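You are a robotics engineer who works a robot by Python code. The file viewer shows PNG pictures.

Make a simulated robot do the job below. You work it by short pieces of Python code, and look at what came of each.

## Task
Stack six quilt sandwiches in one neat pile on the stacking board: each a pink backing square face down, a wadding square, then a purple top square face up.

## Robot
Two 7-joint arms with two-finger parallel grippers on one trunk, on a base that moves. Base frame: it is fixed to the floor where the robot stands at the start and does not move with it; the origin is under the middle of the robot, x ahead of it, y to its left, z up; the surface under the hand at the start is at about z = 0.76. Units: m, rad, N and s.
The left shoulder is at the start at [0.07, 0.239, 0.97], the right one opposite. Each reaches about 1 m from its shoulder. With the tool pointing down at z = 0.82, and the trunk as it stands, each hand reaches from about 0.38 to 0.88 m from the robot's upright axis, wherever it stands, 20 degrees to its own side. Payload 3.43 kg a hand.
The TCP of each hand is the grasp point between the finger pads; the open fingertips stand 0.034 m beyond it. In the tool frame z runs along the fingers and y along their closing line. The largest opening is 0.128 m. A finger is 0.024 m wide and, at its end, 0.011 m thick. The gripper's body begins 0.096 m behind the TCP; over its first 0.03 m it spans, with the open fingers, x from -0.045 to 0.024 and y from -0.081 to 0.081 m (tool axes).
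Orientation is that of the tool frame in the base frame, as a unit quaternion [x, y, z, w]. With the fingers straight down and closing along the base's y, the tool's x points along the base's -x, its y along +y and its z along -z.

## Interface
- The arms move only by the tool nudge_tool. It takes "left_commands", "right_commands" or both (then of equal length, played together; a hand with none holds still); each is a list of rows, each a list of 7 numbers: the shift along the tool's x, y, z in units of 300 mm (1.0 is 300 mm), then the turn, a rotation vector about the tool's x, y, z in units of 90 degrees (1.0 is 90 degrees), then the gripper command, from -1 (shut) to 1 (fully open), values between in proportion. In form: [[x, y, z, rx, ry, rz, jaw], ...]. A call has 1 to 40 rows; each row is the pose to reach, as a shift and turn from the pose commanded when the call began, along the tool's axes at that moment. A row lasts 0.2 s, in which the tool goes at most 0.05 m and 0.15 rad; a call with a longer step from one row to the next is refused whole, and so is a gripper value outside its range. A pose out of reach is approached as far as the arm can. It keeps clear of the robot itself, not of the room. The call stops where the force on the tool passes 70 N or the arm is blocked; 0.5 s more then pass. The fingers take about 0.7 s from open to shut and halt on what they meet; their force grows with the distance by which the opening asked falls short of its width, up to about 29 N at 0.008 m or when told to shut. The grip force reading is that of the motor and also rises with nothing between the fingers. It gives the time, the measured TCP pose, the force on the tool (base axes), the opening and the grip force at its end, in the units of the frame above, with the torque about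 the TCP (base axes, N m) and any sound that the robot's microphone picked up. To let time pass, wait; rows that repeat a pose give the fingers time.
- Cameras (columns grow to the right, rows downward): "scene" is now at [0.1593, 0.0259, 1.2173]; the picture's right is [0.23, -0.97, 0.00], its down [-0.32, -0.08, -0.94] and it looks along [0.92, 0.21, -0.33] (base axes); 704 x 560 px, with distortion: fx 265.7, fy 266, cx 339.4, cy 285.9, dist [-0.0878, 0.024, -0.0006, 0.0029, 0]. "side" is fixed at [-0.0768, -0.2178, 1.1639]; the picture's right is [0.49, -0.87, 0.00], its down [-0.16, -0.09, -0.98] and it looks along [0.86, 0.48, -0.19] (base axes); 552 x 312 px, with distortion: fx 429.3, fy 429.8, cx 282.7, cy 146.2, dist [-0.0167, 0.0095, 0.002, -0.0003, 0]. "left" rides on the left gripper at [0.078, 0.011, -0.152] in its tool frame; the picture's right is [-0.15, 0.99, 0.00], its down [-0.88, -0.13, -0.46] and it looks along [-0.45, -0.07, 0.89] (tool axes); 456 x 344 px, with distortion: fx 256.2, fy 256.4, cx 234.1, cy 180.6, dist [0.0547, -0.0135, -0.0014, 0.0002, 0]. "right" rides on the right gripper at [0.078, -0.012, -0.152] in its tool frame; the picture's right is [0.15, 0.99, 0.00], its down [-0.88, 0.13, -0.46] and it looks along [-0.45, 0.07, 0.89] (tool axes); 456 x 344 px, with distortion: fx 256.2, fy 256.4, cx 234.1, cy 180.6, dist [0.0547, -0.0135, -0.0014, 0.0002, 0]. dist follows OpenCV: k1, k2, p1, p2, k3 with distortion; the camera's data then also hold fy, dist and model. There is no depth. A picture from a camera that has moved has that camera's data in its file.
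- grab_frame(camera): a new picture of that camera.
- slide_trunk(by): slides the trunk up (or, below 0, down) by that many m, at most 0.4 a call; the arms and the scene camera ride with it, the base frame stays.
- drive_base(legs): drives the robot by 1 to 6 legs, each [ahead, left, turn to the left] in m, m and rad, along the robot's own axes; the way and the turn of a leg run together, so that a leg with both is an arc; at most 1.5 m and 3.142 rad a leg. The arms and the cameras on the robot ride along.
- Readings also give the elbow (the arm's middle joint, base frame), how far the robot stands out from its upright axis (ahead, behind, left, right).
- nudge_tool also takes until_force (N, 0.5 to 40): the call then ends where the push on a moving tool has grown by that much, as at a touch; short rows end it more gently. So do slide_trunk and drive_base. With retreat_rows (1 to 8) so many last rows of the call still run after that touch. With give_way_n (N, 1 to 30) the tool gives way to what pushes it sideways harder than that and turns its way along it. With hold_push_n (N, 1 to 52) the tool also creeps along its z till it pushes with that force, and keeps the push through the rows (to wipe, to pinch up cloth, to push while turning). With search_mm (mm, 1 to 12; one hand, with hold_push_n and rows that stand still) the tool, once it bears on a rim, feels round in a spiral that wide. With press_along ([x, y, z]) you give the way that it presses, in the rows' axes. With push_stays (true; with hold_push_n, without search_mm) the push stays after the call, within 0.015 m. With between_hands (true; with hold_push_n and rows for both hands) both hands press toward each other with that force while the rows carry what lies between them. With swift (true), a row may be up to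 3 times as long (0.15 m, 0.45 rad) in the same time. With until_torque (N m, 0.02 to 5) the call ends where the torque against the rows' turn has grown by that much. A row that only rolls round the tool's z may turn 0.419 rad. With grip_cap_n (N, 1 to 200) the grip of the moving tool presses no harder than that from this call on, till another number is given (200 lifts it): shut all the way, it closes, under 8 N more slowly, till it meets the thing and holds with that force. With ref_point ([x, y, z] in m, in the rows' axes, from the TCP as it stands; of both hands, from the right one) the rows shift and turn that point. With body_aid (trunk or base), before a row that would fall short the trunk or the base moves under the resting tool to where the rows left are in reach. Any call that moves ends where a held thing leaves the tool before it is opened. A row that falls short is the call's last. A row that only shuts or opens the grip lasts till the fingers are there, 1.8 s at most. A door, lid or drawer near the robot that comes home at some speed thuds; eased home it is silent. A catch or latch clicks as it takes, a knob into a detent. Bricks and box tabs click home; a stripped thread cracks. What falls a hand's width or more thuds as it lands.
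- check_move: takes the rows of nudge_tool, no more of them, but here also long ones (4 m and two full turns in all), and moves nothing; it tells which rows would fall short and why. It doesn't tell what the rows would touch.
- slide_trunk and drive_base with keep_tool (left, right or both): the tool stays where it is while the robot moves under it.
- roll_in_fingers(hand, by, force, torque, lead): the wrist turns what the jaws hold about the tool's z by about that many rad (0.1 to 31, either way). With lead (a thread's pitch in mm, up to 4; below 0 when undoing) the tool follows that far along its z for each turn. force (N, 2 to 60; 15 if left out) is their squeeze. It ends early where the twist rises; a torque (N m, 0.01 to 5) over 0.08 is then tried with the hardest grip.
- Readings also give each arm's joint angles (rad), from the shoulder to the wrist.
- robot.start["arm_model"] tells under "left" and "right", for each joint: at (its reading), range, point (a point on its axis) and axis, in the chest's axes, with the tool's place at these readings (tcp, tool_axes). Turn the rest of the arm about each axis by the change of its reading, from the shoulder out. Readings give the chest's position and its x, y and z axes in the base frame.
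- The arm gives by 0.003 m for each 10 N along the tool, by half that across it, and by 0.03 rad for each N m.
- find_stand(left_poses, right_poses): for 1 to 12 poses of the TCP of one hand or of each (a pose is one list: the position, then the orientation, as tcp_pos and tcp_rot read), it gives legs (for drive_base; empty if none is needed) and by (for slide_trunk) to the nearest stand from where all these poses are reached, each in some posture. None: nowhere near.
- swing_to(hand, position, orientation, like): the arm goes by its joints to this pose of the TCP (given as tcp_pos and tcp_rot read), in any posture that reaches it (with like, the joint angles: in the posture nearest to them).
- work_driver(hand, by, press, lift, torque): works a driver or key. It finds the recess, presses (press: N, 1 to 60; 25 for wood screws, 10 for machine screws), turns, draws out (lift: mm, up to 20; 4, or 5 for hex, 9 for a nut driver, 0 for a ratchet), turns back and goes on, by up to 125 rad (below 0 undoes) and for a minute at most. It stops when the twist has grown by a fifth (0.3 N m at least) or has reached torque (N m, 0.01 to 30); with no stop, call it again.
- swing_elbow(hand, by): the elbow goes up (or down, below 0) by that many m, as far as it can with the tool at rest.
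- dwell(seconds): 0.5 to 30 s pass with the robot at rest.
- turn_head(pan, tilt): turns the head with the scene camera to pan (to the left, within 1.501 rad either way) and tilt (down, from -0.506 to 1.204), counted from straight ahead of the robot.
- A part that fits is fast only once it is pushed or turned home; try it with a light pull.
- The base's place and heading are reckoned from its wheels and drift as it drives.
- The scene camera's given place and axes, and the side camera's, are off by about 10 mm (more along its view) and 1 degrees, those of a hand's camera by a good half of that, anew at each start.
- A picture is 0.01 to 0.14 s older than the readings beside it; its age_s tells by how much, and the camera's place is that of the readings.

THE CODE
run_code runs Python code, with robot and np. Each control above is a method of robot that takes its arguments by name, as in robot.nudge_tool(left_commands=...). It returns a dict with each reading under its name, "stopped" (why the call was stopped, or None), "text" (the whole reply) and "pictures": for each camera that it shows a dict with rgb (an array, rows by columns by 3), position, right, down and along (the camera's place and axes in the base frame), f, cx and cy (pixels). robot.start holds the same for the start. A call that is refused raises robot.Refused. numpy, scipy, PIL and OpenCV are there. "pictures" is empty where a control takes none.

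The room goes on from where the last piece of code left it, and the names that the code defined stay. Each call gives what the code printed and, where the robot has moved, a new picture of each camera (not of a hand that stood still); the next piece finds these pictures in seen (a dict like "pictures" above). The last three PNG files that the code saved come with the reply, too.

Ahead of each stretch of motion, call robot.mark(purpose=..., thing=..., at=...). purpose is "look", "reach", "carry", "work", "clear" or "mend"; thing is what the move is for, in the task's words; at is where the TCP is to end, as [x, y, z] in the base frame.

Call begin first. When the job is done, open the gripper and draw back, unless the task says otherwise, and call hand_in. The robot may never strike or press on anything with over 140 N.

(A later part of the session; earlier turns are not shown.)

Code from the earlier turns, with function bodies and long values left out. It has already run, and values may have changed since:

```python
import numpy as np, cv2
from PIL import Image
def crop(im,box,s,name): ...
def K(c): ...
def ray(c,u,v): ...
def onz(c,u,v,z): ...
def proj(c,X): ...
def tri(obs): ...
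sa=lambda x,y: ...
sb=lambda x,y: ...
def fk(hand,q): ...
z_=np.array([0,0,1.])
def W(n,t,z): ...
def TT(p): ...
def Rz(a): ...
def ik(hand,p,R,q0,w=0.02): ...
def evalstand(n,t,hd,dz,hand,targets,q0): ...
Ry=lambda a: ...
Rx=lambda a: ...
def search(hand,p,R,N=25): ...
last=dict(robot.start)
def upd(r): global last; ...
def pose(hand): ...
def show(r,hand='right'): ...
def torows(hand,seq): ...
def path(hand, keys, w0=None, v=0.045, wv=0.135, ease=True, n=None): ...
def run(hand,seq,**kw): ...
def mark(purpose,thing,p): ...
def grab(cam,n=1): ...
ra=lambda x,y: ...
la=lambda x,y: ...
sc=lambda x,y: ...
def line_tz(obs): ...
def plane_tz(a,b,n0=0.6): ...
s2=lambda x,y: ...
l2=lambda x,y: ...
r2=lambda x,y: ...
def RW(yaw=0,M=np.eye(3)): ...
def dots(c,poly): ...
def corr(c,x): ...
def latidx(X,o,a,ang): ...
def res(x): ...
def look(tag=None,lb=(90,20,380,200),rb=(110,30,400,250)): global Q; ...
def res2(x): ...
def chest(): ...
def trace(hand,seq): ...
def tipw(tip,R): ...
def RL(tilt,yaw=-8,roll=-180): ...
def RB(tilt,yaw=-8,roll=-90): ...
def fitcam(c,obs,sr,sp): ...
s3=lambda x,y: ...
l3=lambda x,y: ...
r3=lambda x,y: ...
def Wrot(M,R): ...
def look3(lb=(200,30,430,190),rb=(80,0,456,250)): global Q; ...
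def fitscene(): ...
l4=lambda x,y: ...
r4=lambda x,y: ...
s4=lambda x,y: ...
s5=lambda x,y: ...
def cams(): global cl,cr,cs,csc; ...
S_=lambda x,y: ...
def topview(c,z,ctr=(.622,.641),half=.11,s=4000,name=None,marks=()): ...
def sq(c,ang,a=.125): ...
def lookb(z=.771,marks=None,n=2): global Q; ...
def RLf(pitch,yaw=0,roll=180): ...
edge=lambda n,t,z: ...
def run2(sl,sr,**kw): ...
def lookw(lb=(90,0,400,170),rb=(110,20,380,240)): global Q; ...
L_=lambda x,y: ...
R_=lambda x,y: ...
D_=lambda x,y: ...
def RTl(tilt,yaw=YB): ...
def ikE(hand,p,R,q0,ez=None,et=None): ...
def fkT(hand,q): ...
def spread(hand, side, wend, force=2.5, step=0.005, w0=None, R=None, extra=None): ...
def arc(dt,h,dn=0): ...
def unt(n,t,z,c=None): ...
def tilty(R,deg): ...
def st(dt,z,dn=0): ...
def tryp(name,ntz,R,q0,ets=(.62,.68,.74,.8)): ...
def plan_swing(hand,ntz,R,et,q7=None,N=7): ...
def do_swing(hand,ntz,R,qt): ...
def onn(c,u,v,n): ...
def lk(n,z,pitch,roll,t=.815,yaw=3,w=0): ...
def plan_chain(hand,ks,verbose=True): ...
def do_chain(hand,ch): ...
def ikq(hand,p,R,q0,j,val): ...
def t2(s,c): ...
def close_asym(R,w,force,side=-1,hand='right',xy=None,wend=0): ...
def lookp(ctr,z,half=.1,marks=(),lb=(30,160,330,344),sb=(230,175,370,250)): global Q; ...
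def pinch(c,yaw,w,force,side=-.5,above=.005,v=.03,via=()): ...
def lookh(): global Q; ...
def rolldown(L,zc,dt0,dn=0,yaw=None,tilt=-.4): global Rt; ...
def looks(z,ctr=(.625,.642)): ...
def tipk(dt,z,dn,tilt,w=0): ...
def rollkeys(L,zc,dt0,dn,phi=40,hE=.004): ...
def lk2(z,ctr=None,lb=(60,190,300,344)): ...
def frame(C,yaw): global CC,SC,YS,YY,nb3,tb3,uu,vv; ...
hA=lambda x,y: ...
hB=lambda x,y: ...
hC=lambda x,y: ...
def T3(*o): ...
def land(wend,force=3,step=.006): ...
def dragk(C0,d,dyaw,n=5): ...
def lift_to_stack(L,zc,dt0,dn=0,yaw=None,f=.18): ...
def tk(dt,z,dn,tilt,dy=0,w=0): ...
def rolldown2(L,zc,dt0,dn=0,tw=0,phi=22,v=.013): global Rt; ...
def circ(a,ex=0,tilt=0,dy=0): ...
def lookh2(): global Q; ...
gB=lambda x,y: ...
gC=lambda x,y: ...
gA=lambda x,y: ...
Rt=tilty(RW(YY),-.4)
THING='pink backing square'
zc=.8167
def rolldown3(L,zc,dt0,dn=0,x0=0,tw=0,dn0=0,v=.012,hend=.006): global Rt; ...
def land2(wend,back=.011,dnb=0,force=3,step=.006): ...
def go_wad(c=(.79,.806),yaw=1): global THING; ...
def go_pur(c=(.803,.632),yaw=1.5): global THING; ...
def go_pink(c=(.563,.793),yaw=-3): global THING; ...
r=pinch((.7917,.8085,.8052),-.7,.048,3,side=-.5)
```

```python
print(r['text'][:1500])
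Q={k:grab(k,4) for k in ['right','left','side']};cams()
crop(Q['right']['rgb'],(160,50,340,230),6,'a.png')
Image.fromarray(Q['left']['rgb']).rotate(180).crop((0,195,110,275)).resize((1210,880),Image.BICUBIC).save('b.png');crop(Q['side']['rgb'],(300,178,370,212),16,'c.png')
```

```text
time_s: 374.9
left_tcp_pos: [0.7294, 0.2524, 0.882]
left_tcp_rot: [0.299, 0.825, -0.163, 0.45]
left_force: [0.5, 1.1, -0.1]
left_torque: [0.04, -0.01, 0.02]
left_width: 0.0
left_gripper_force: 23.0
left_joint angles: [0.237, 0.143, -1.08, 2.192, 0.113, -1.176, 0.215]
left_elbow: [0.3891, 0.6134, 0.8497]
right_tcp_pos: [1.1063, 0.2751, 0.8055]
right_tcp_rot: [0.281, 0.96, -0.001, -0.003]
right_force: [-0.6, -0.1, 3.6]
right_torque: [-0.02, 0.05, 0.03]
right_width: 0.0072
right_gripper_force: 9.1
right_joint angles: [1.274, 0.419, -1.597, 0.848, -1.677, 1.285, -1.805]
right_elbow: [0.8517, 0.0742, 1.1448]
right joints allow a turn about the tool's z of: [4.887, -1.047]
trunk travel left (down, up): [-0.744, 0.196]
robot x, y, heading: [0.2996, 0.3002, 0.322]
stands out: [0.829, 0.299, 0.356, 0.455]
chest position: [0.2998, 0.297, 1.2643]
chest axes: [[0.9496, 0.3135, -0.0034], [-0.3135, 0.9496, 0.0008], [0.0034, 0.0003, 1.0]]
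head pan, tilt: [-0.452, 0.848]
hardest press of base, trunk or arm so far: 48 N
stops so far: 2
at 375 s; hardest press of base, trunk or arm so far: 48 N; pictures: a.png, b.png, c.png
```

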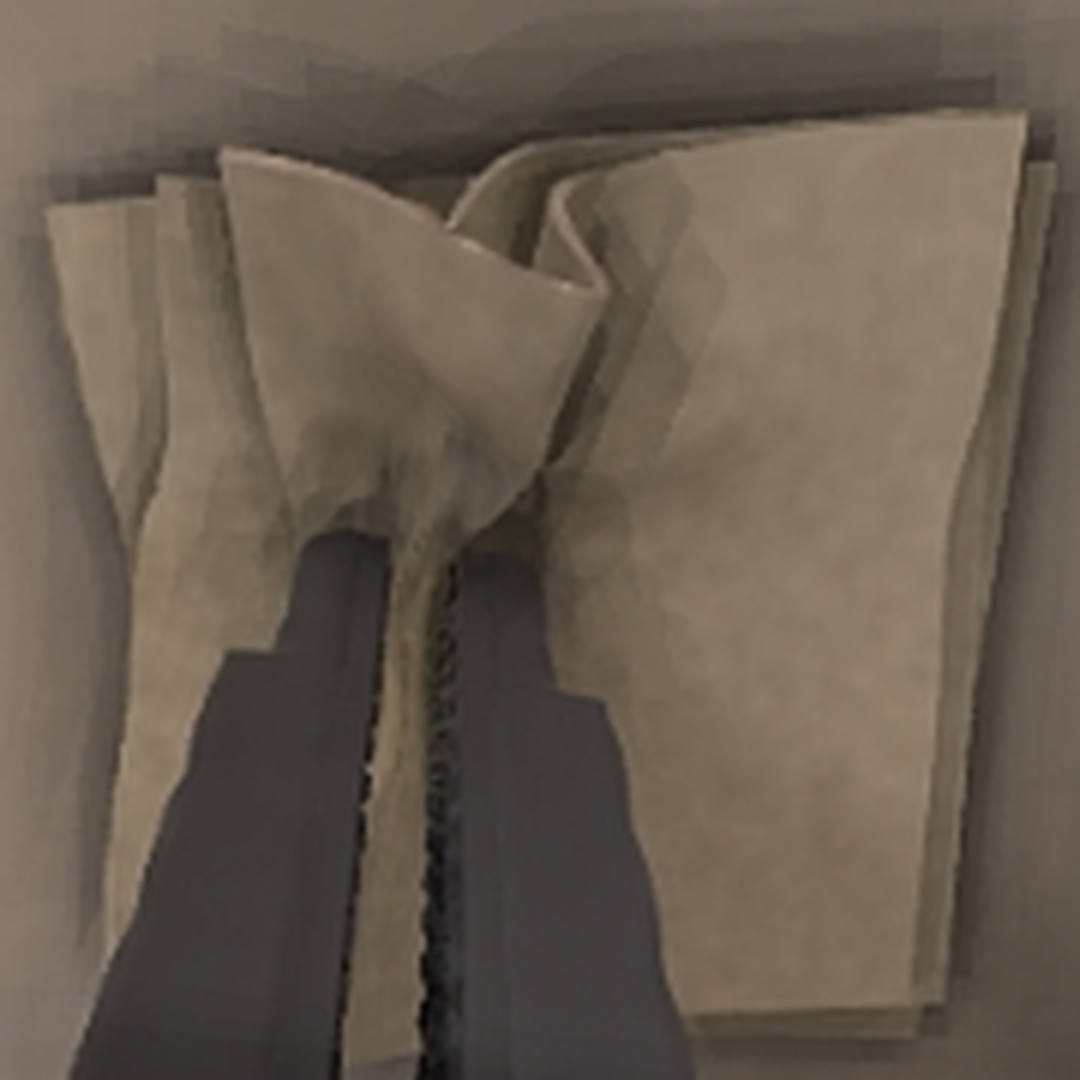

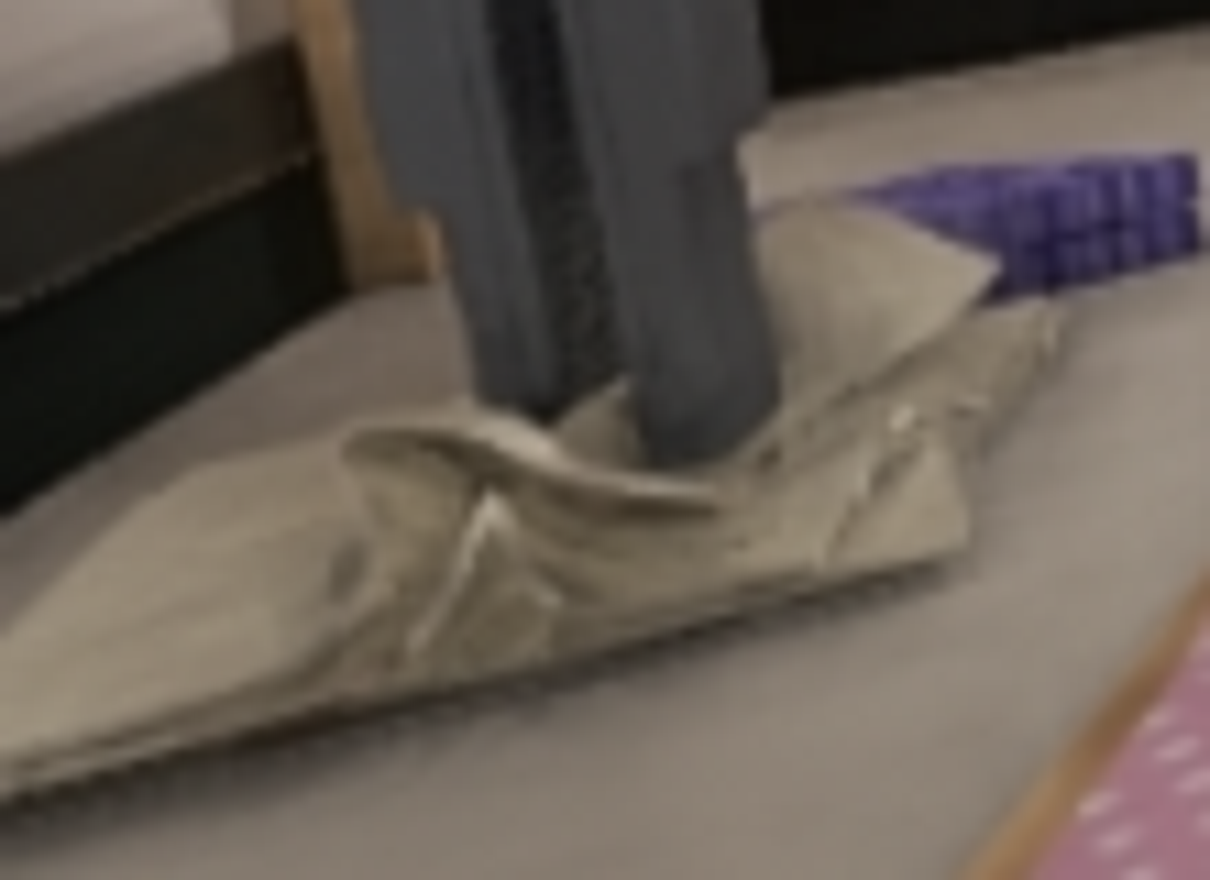

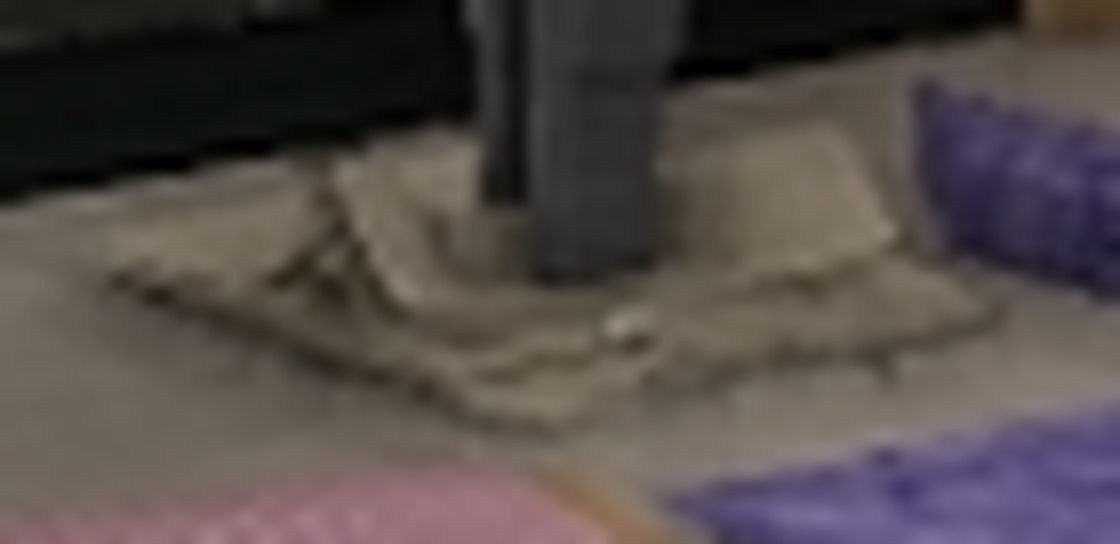

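```python
p,R=pose('right');mark('carry',THING,p+z_*.025)
r=run('right',path('right',[(p+R[:,1]*.004+z_*.025,R,0)],w0=0,v=.008))
def lookw():
    global Q
    Q={k:grab(k,4) for k in ['right','left','side']};cams()
    crop(Q['right']['rgb'],(150,40,370,240),5,'a.png')
    Image.fromarray(Q['left']['rgb']).rotate(180).crop((0,185,120,275)).resize((1200,900),Image.BICUBIC).save('b.png');crop(Q['side']['rgb'],(300,170,370,212),16,'c.png')
lookw()
```

```text
right t=376.4 ntz [0.7925 0.8237 0.8314] rot [-0.2  0.2 -0.6] F [ 0.1  0.9 -0.3] w 0.0059 gf 4.9 elb [0.69 0.51 1.16] q [ 1.31  0.43 -1.59  0.89 -1.67  1.32 -1.78] stop None
at 376 s; hardest press of base, trunk or arm so far: 48 N; pictures: scene, right, side, a.png, b.png, c.png
```

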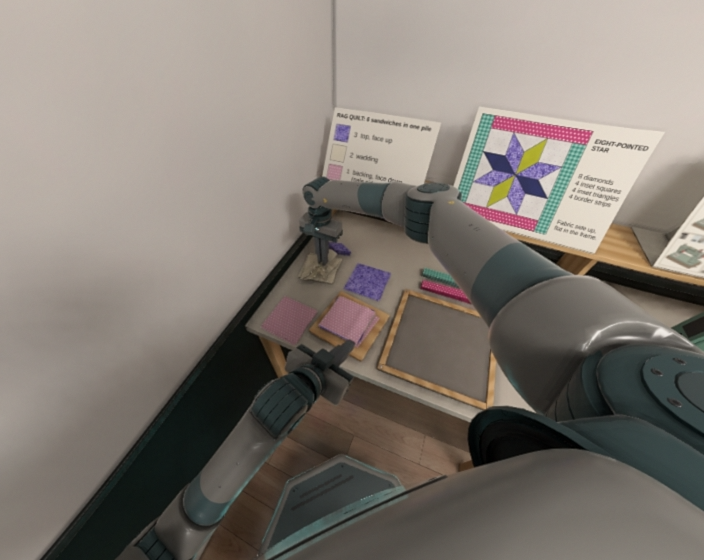

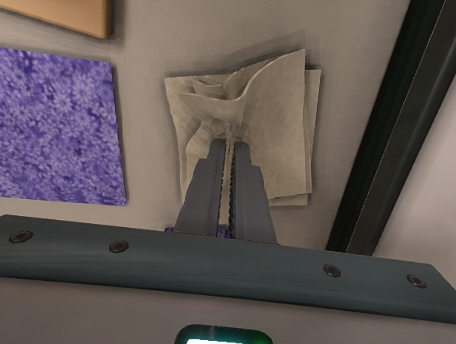

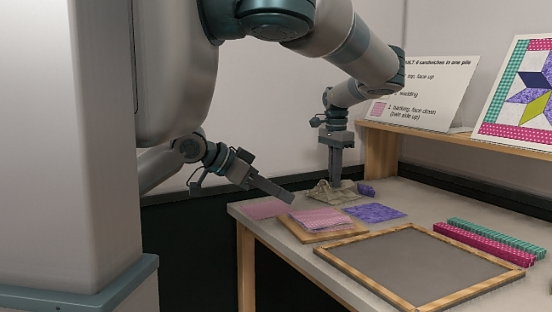

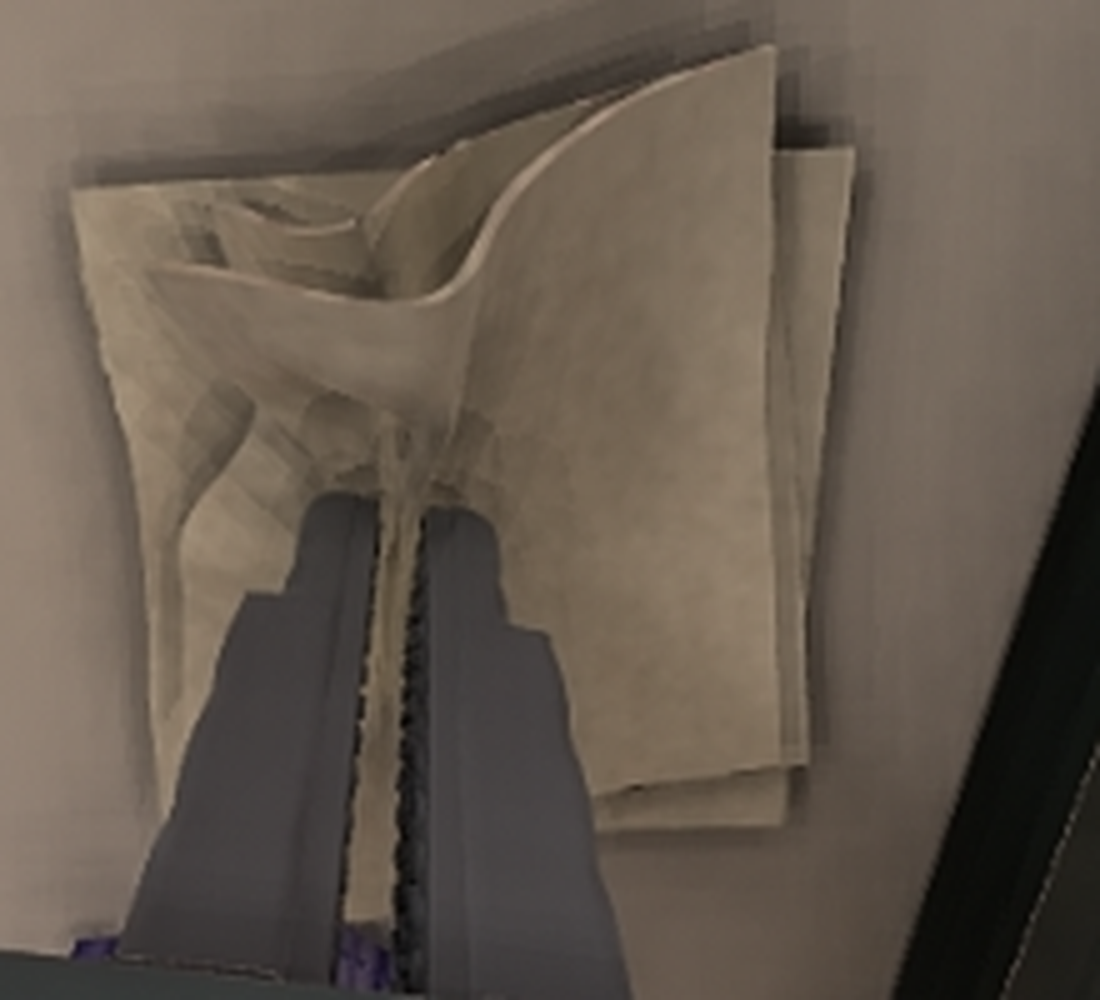

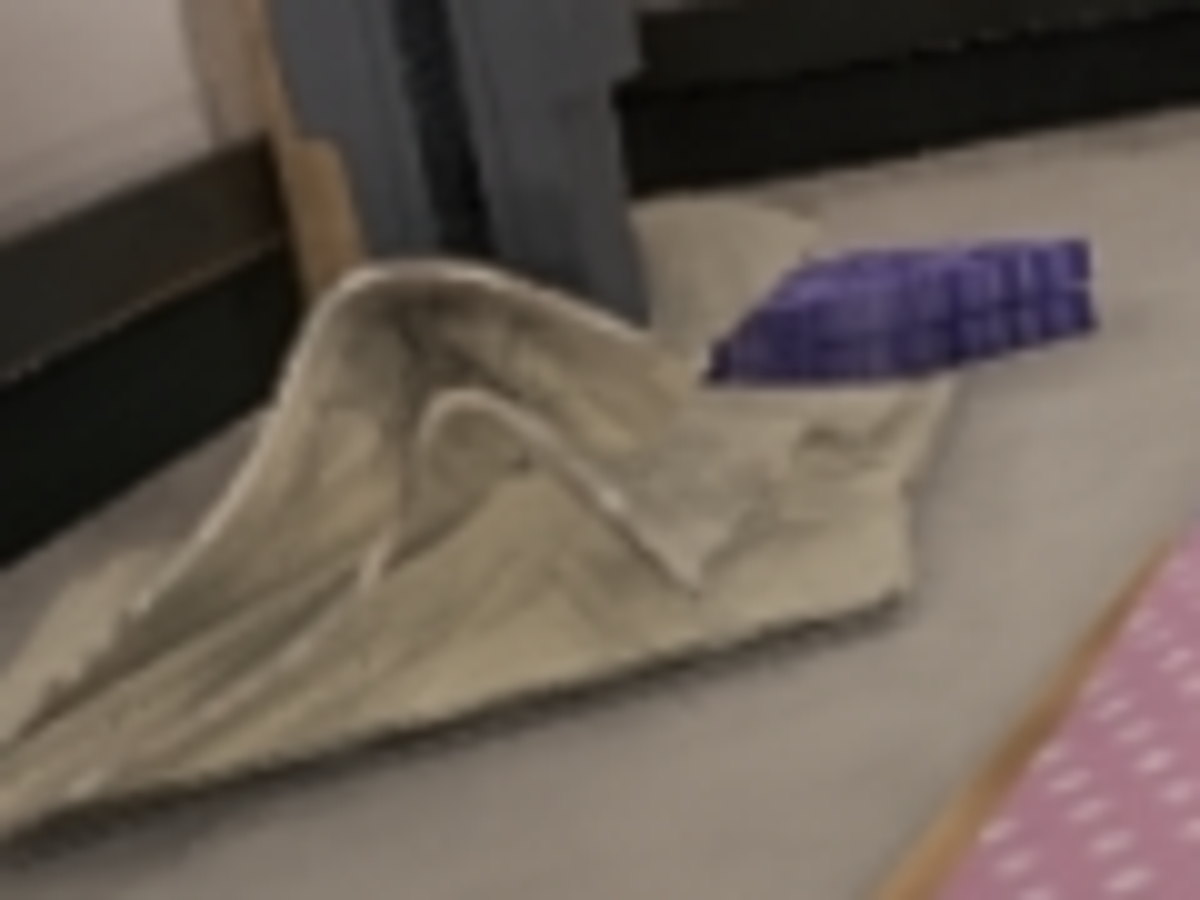

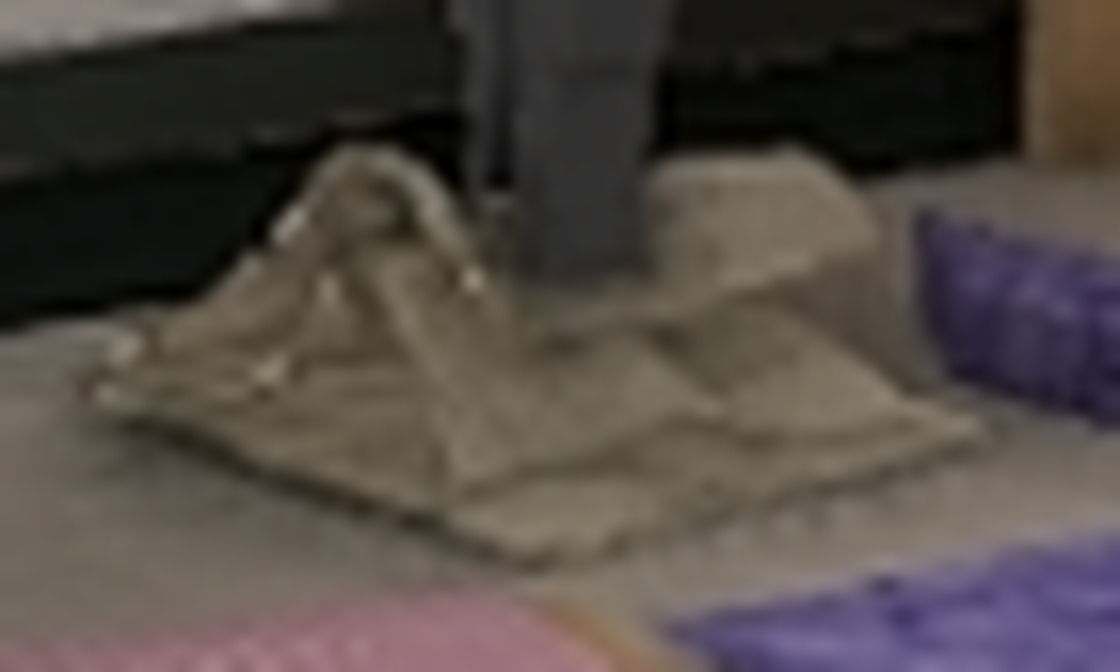

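```python
R=RW(-.7);e=W(.7924,.8165,.8055);mark('mend',THING,e)
r=run('right',path('right',[(e+z_*.005,R,0)],w0=0,v=.008))
r=run('right',[(e-z_*.006,R,0)],until_force=1.5)
r=spread('right',-.5,.052,force=3,step=.006,R=R)
lookp((.787,.82),.771,lb=(0,170,300,344))
```

```text
right t=377.8 ntz [0.7914 0.8161 0.8109] rot [-0.1 -0.  -0.8] F [-0.2 -0.5  0.9] w 0.0059 gf 4.4 elb [0.69 0.51 1.15] q [ 1.28  0.44 -1.6   0.89 -1.69  1.28 -1.78] stop None
right t=378.6 ntz [0.7928 0.8166 0.8102] rot [-0.1 -0.  -0.8] F [-0.6  0.1  0.5] w 0.006 gf 4.8 elb [0.69 0.51 1.15] q [ 1.28  0.44 -1.6   0.89 -1.69  1.28 -1.78] stop stopped in row 1 (right hand): the force on the tool changed by as much as was asked; the commanded pose now lies on the row's line, as far along as the tool got
right t=380.7 ntz [0.7917 0.805  0.8025] rot [ 0.   0.3 -0.6] F [0.5 1.4 2. ] w 0.0519 gf 0.0 elb [0.69 0.5  1.14] q [ 1.27  0.47 -1.6   0.94 -1.69  1.27 -1.77] stop None
at 381 s; hardest press of base, trunk or arm so far: 48 N; pictures: scene, right, side, a.png, b.png, c.png
```

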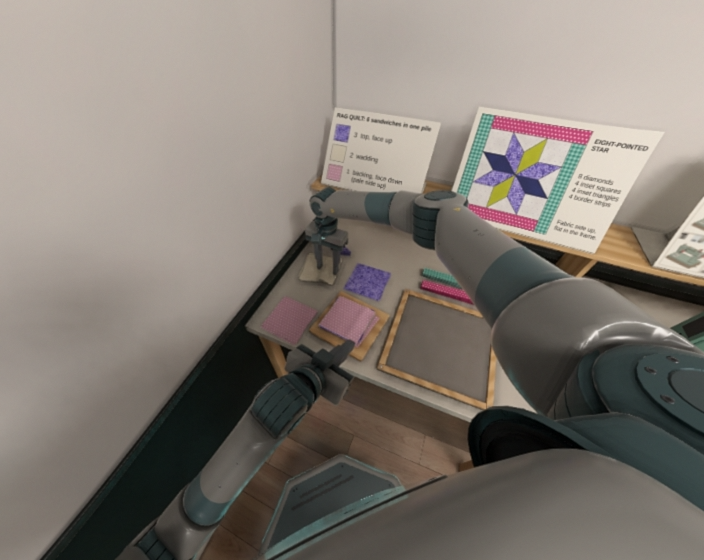

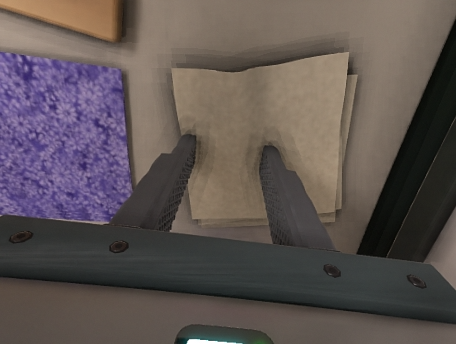

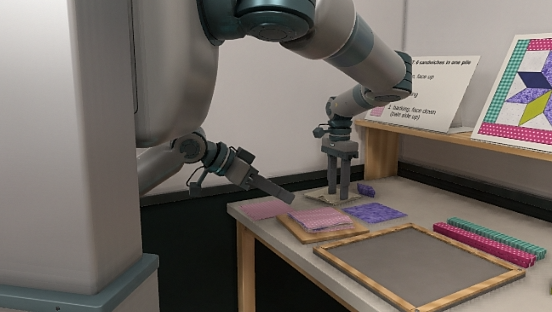

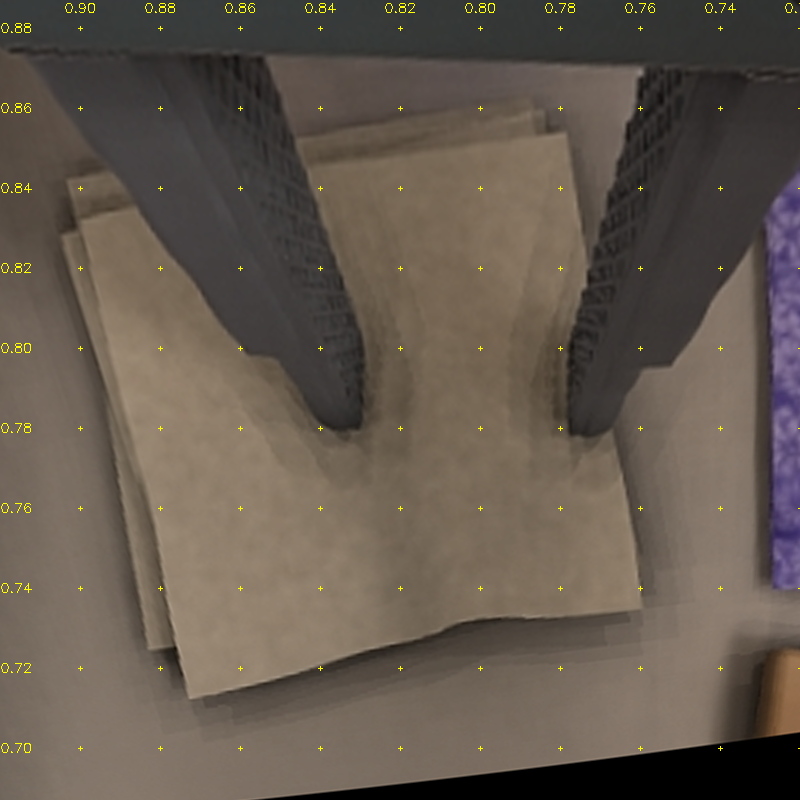

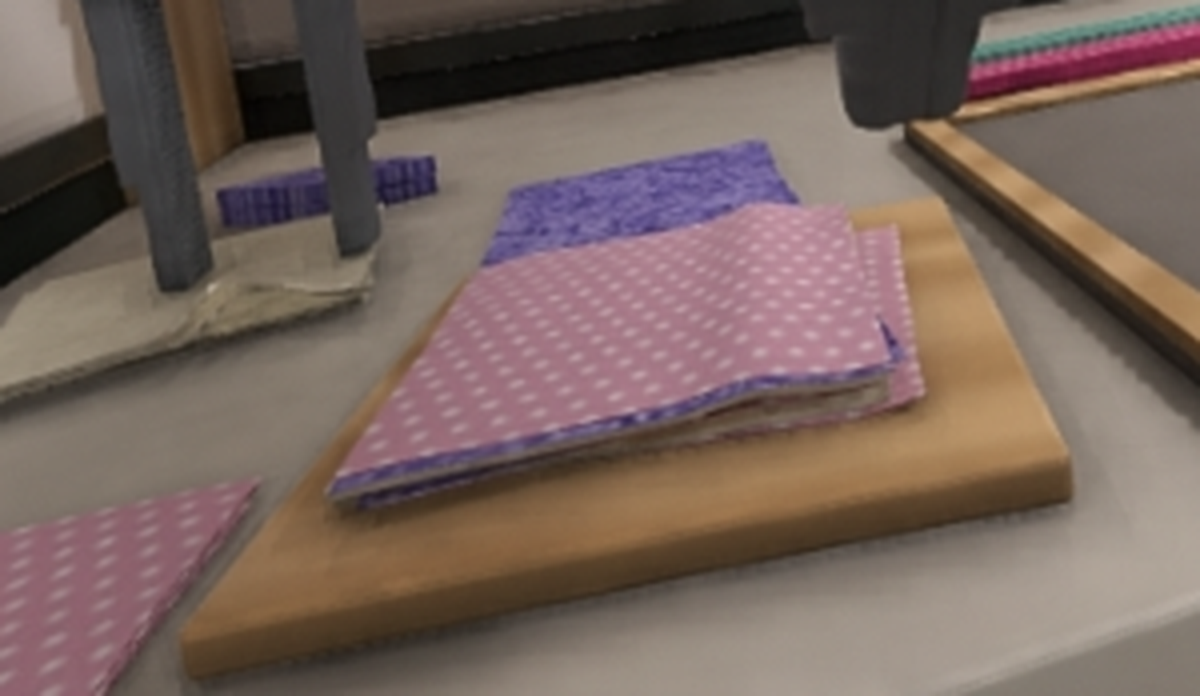

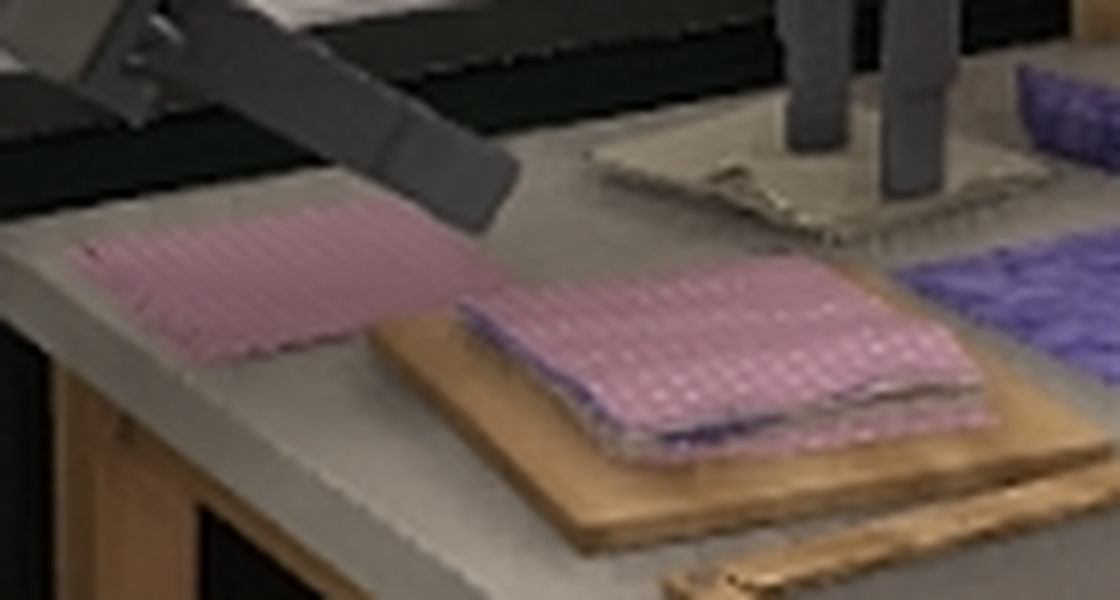

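```python
p,R=pose('right');R=RW(10);e=W(.7878,.8054,.8035);w=.042;mark('mend',THING,e)
r=run('right',path('right',[(p+z_*.009,RW(3),.05),(e+z_*.010,RW(8),.044),(e+z_*.005,R,w)],v=.012,wv=.08))
r=run('right',[(e-z_*.006,R,w)],until_force=1.0)
r=close_asym(R,w,1.5,side=-.5,xy=e,wend=.015)
lookw()
```

```text
right t=382.3 ntz [0.7897 0.8051 0.8087] rot [ 0.  -0.1 10. ] F [ 0.9 -0.5  0.5] w 0.0418 gf 0.0 elb [0.7  0.49 1.15] q [ 1.28  0.48 -1.61  0.96 -1.7   1.28 -1.92] stop None
right t=383.4 ntz [0.7891 0.8053 0.8042] rot [-0.1 -0.1 10. ] F [-0.2 -0.   0.4] w 0.0419 gf 0.1 elb [0.69 0.49 1.14] q [ 1.27  0.47 -1.61  0.96 -1.7   1.27 -1.93] stop stopped in row 1 (right hand): the force on the tool changed by as much as was asked; the commanded pose now lies on the row's line, as far along as the tool got
right t=385.1 ntz [0.7849 0.8142 0.8057] rot [-0.2  0.2  9.7] F [-1.2 -0.7  1. ] w 0.0158 gf 1.1 elb [0.69 0.5  1.14] q [ 1.27  0.45 -1.61  0.92 -1.69  1.28 -1.94] stop None
at 385 s; hardest press of base, trunk or arm so far: 48 N; pictures: scene, right, side, a.png, b.png, c.png
```

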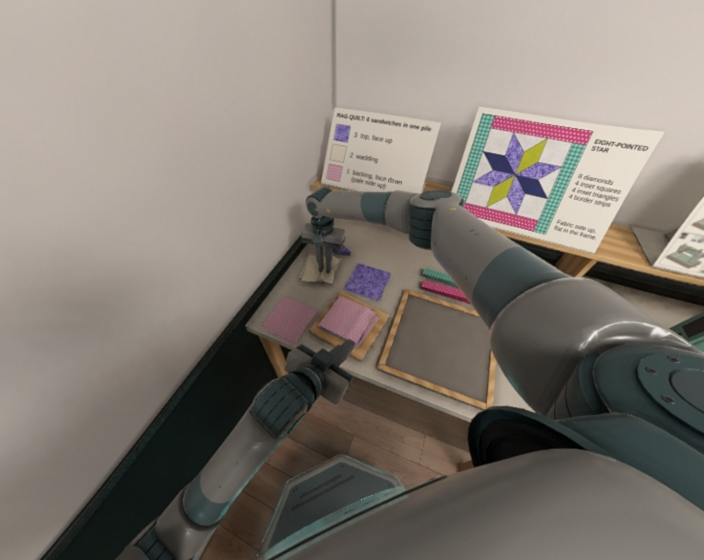

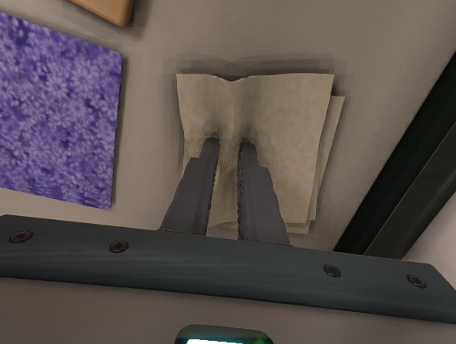

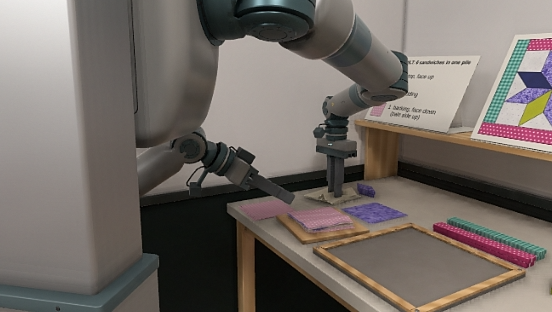

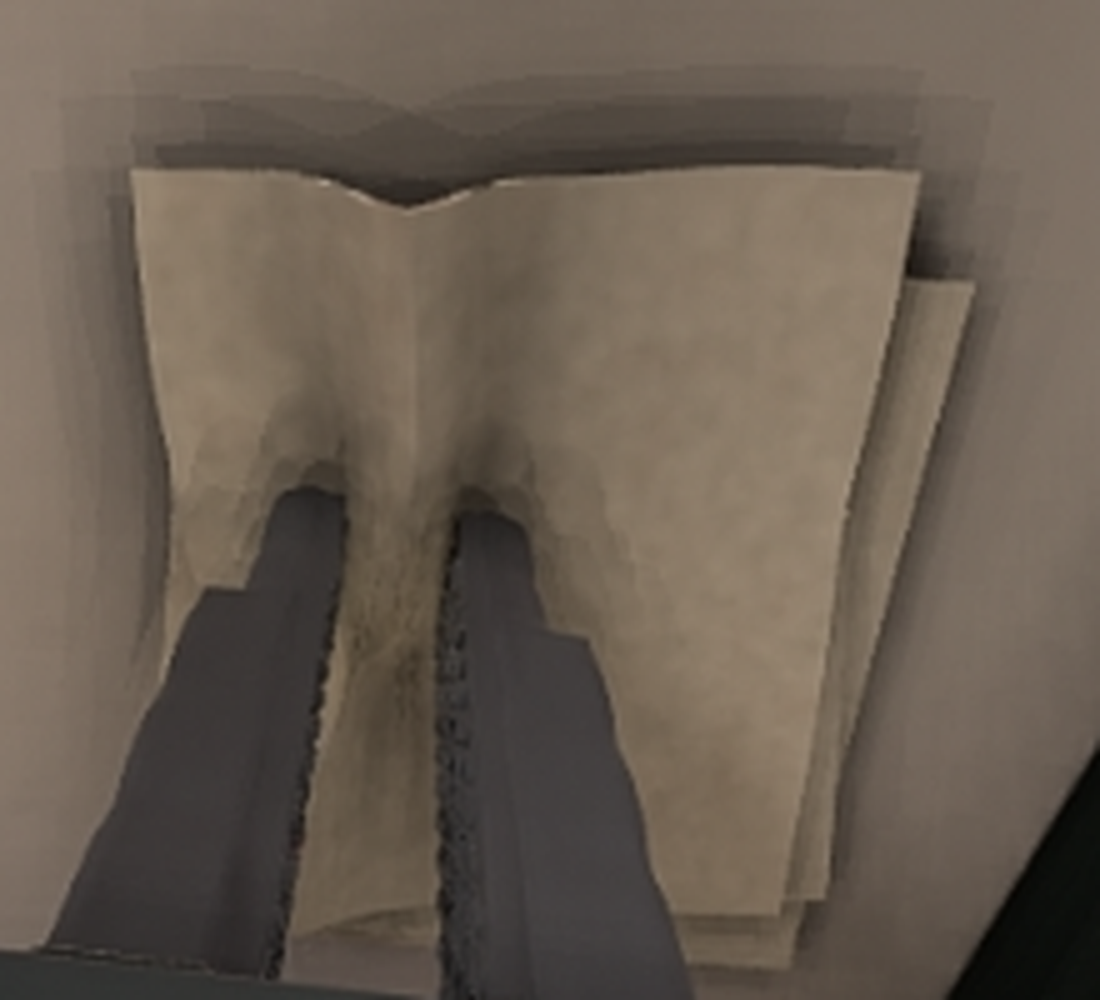

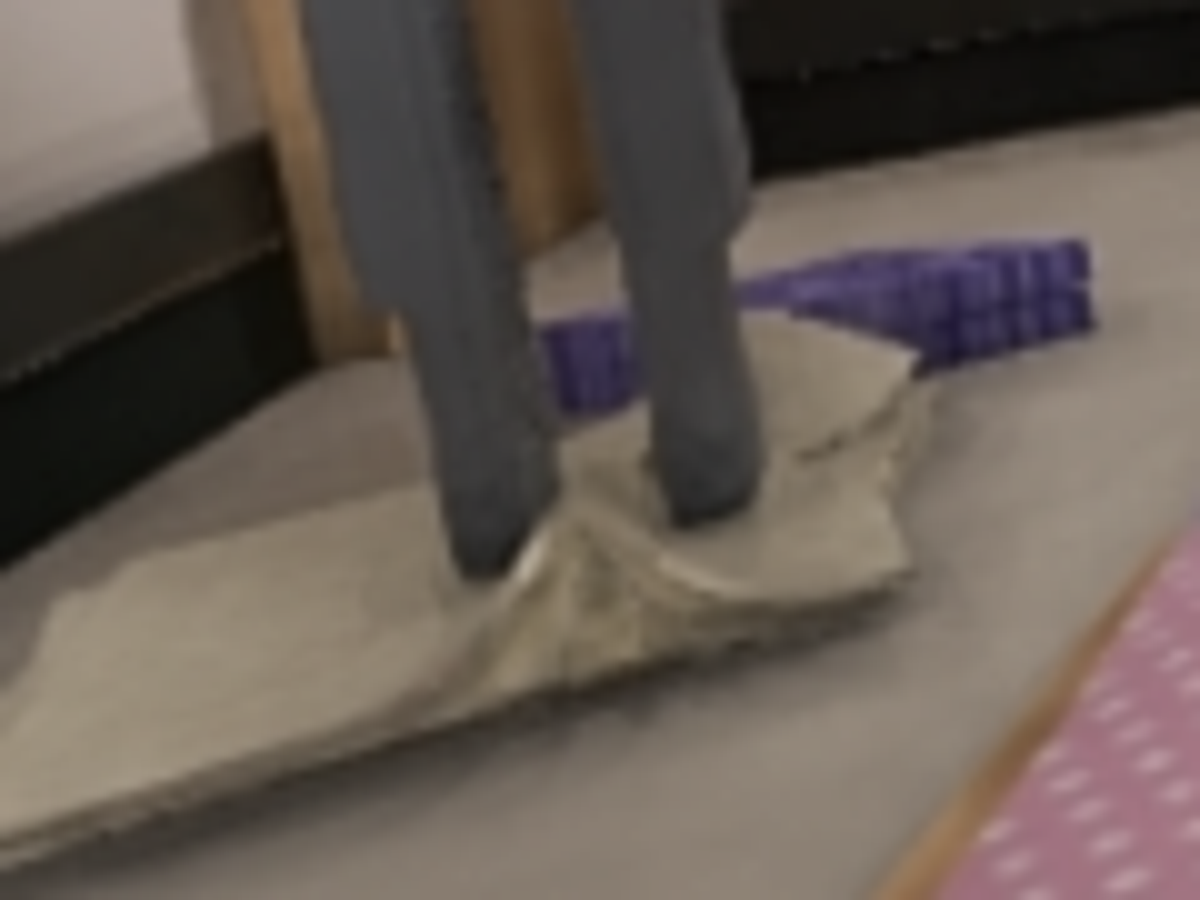

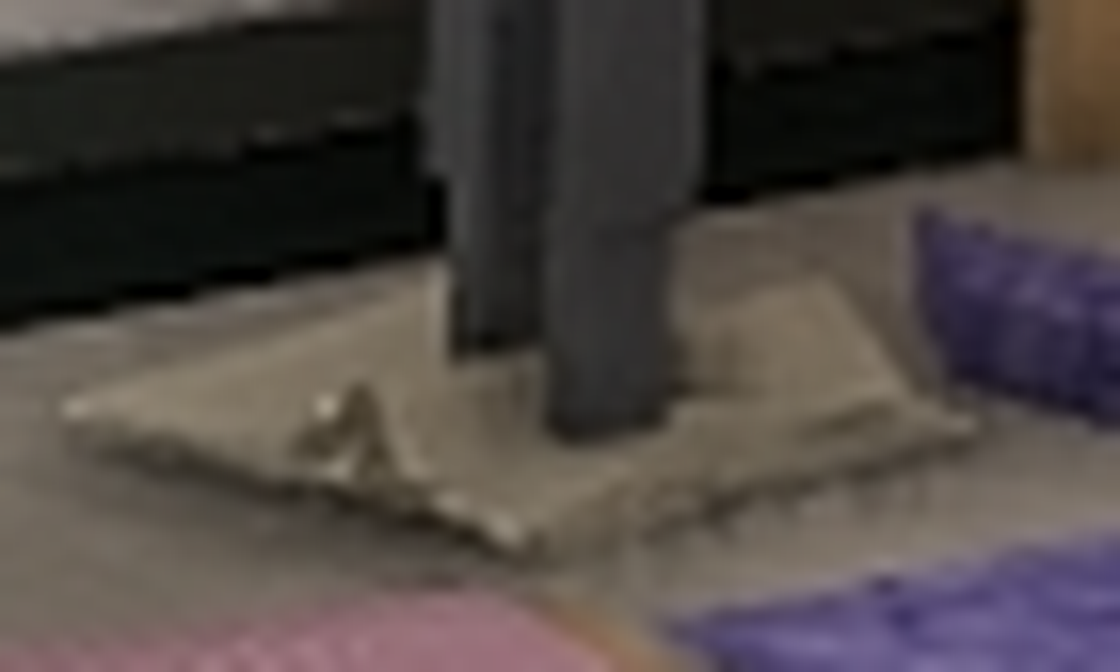

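```python
Q={k:grab(k,10) for k in ['right','left','scene']}
def enh(im,box,s,name,rot=0):
    a=Image.fromarray(im).rotate(rot).crop(box).resize(((box[2]-box[0])*s,(box[3]-box[1])*s),Image.BICUBIC);x=np.array(a).astype(float)
    lo,hi=np.percentile(x,1),np.percentile(x,99.7);Image.fromarray(np.clip((x-lo)/(hi-lo)*255,0,255).astype(np.uint8)).save(name)
enh(Q['right']['rgb'],(175,95,290,240),7,'a.png');enh(Q['left']['rgb'],(35,210,100,260),16,'b.png',180);enh(Q['scene']['rgb'],(298,245,348,292),18,'c.png')
```

```text
at 385 s; hardest press of base, trunk or arm so far: 48 N; pictures: a.png, b.png, c.png
```

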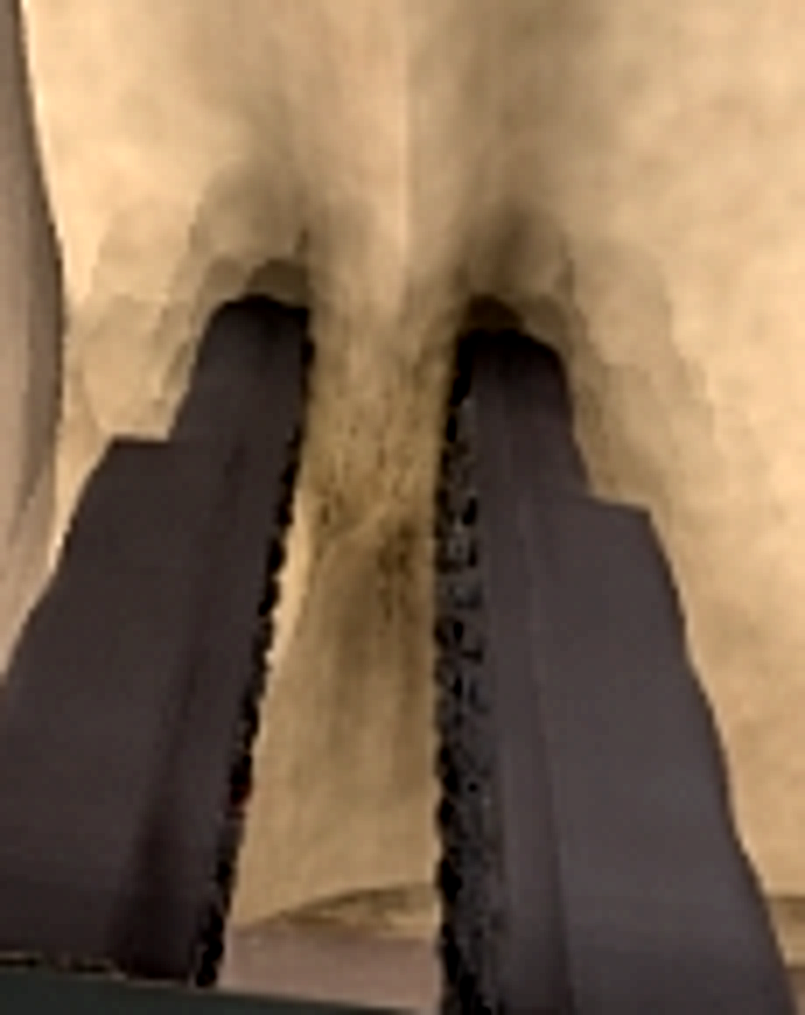

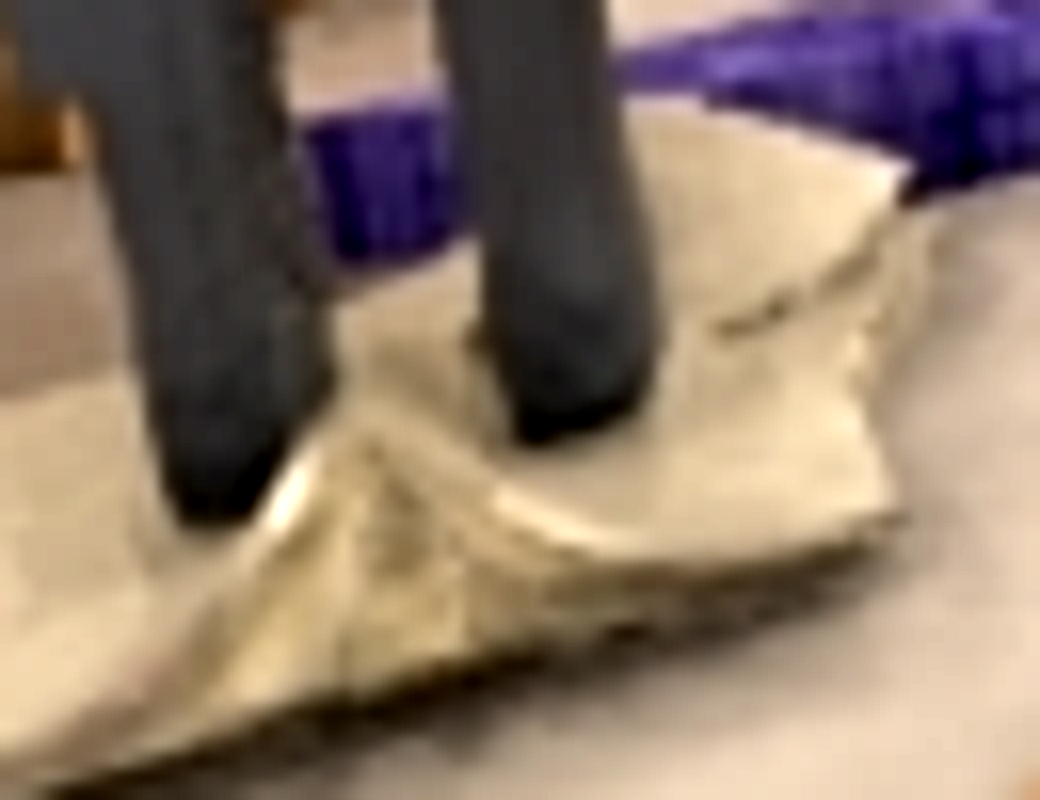

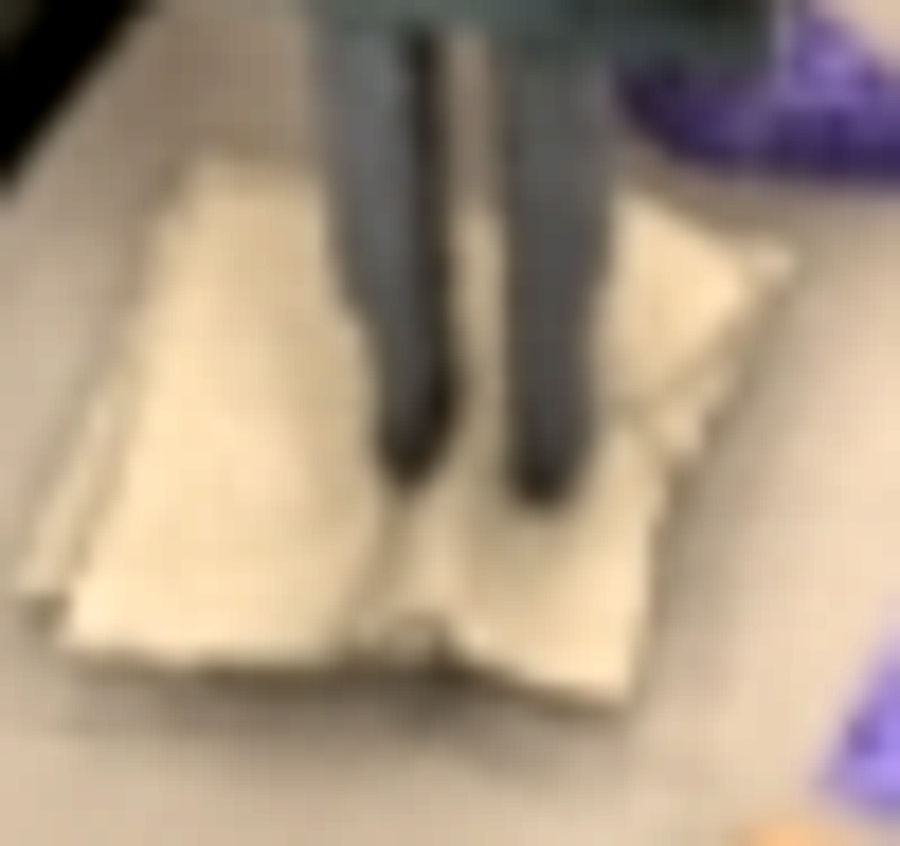

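```python
p,R=pose('right');R=RW(10)
r=run('right',[(p+z_*.003,R,.016),(p+z_*.007,R,.020)]);lookw()
```

```text
right t=386.5 ntz [0.7857 0.8138 0.8123] rot [ 0.1 -0.2 10.2] F [ 1.   0.4 -0.2] w 0.02 gf 0.1 elb [0.69 0.5  1.15] q [ 1.28  0.46 -1.61  0.95 -1.7   1.28 -1.93] stop None
at 387 s; hardest press of base, trunk or arm so far: 48 N; pictures: scene, right, side, a.png, b.png, c.png
```

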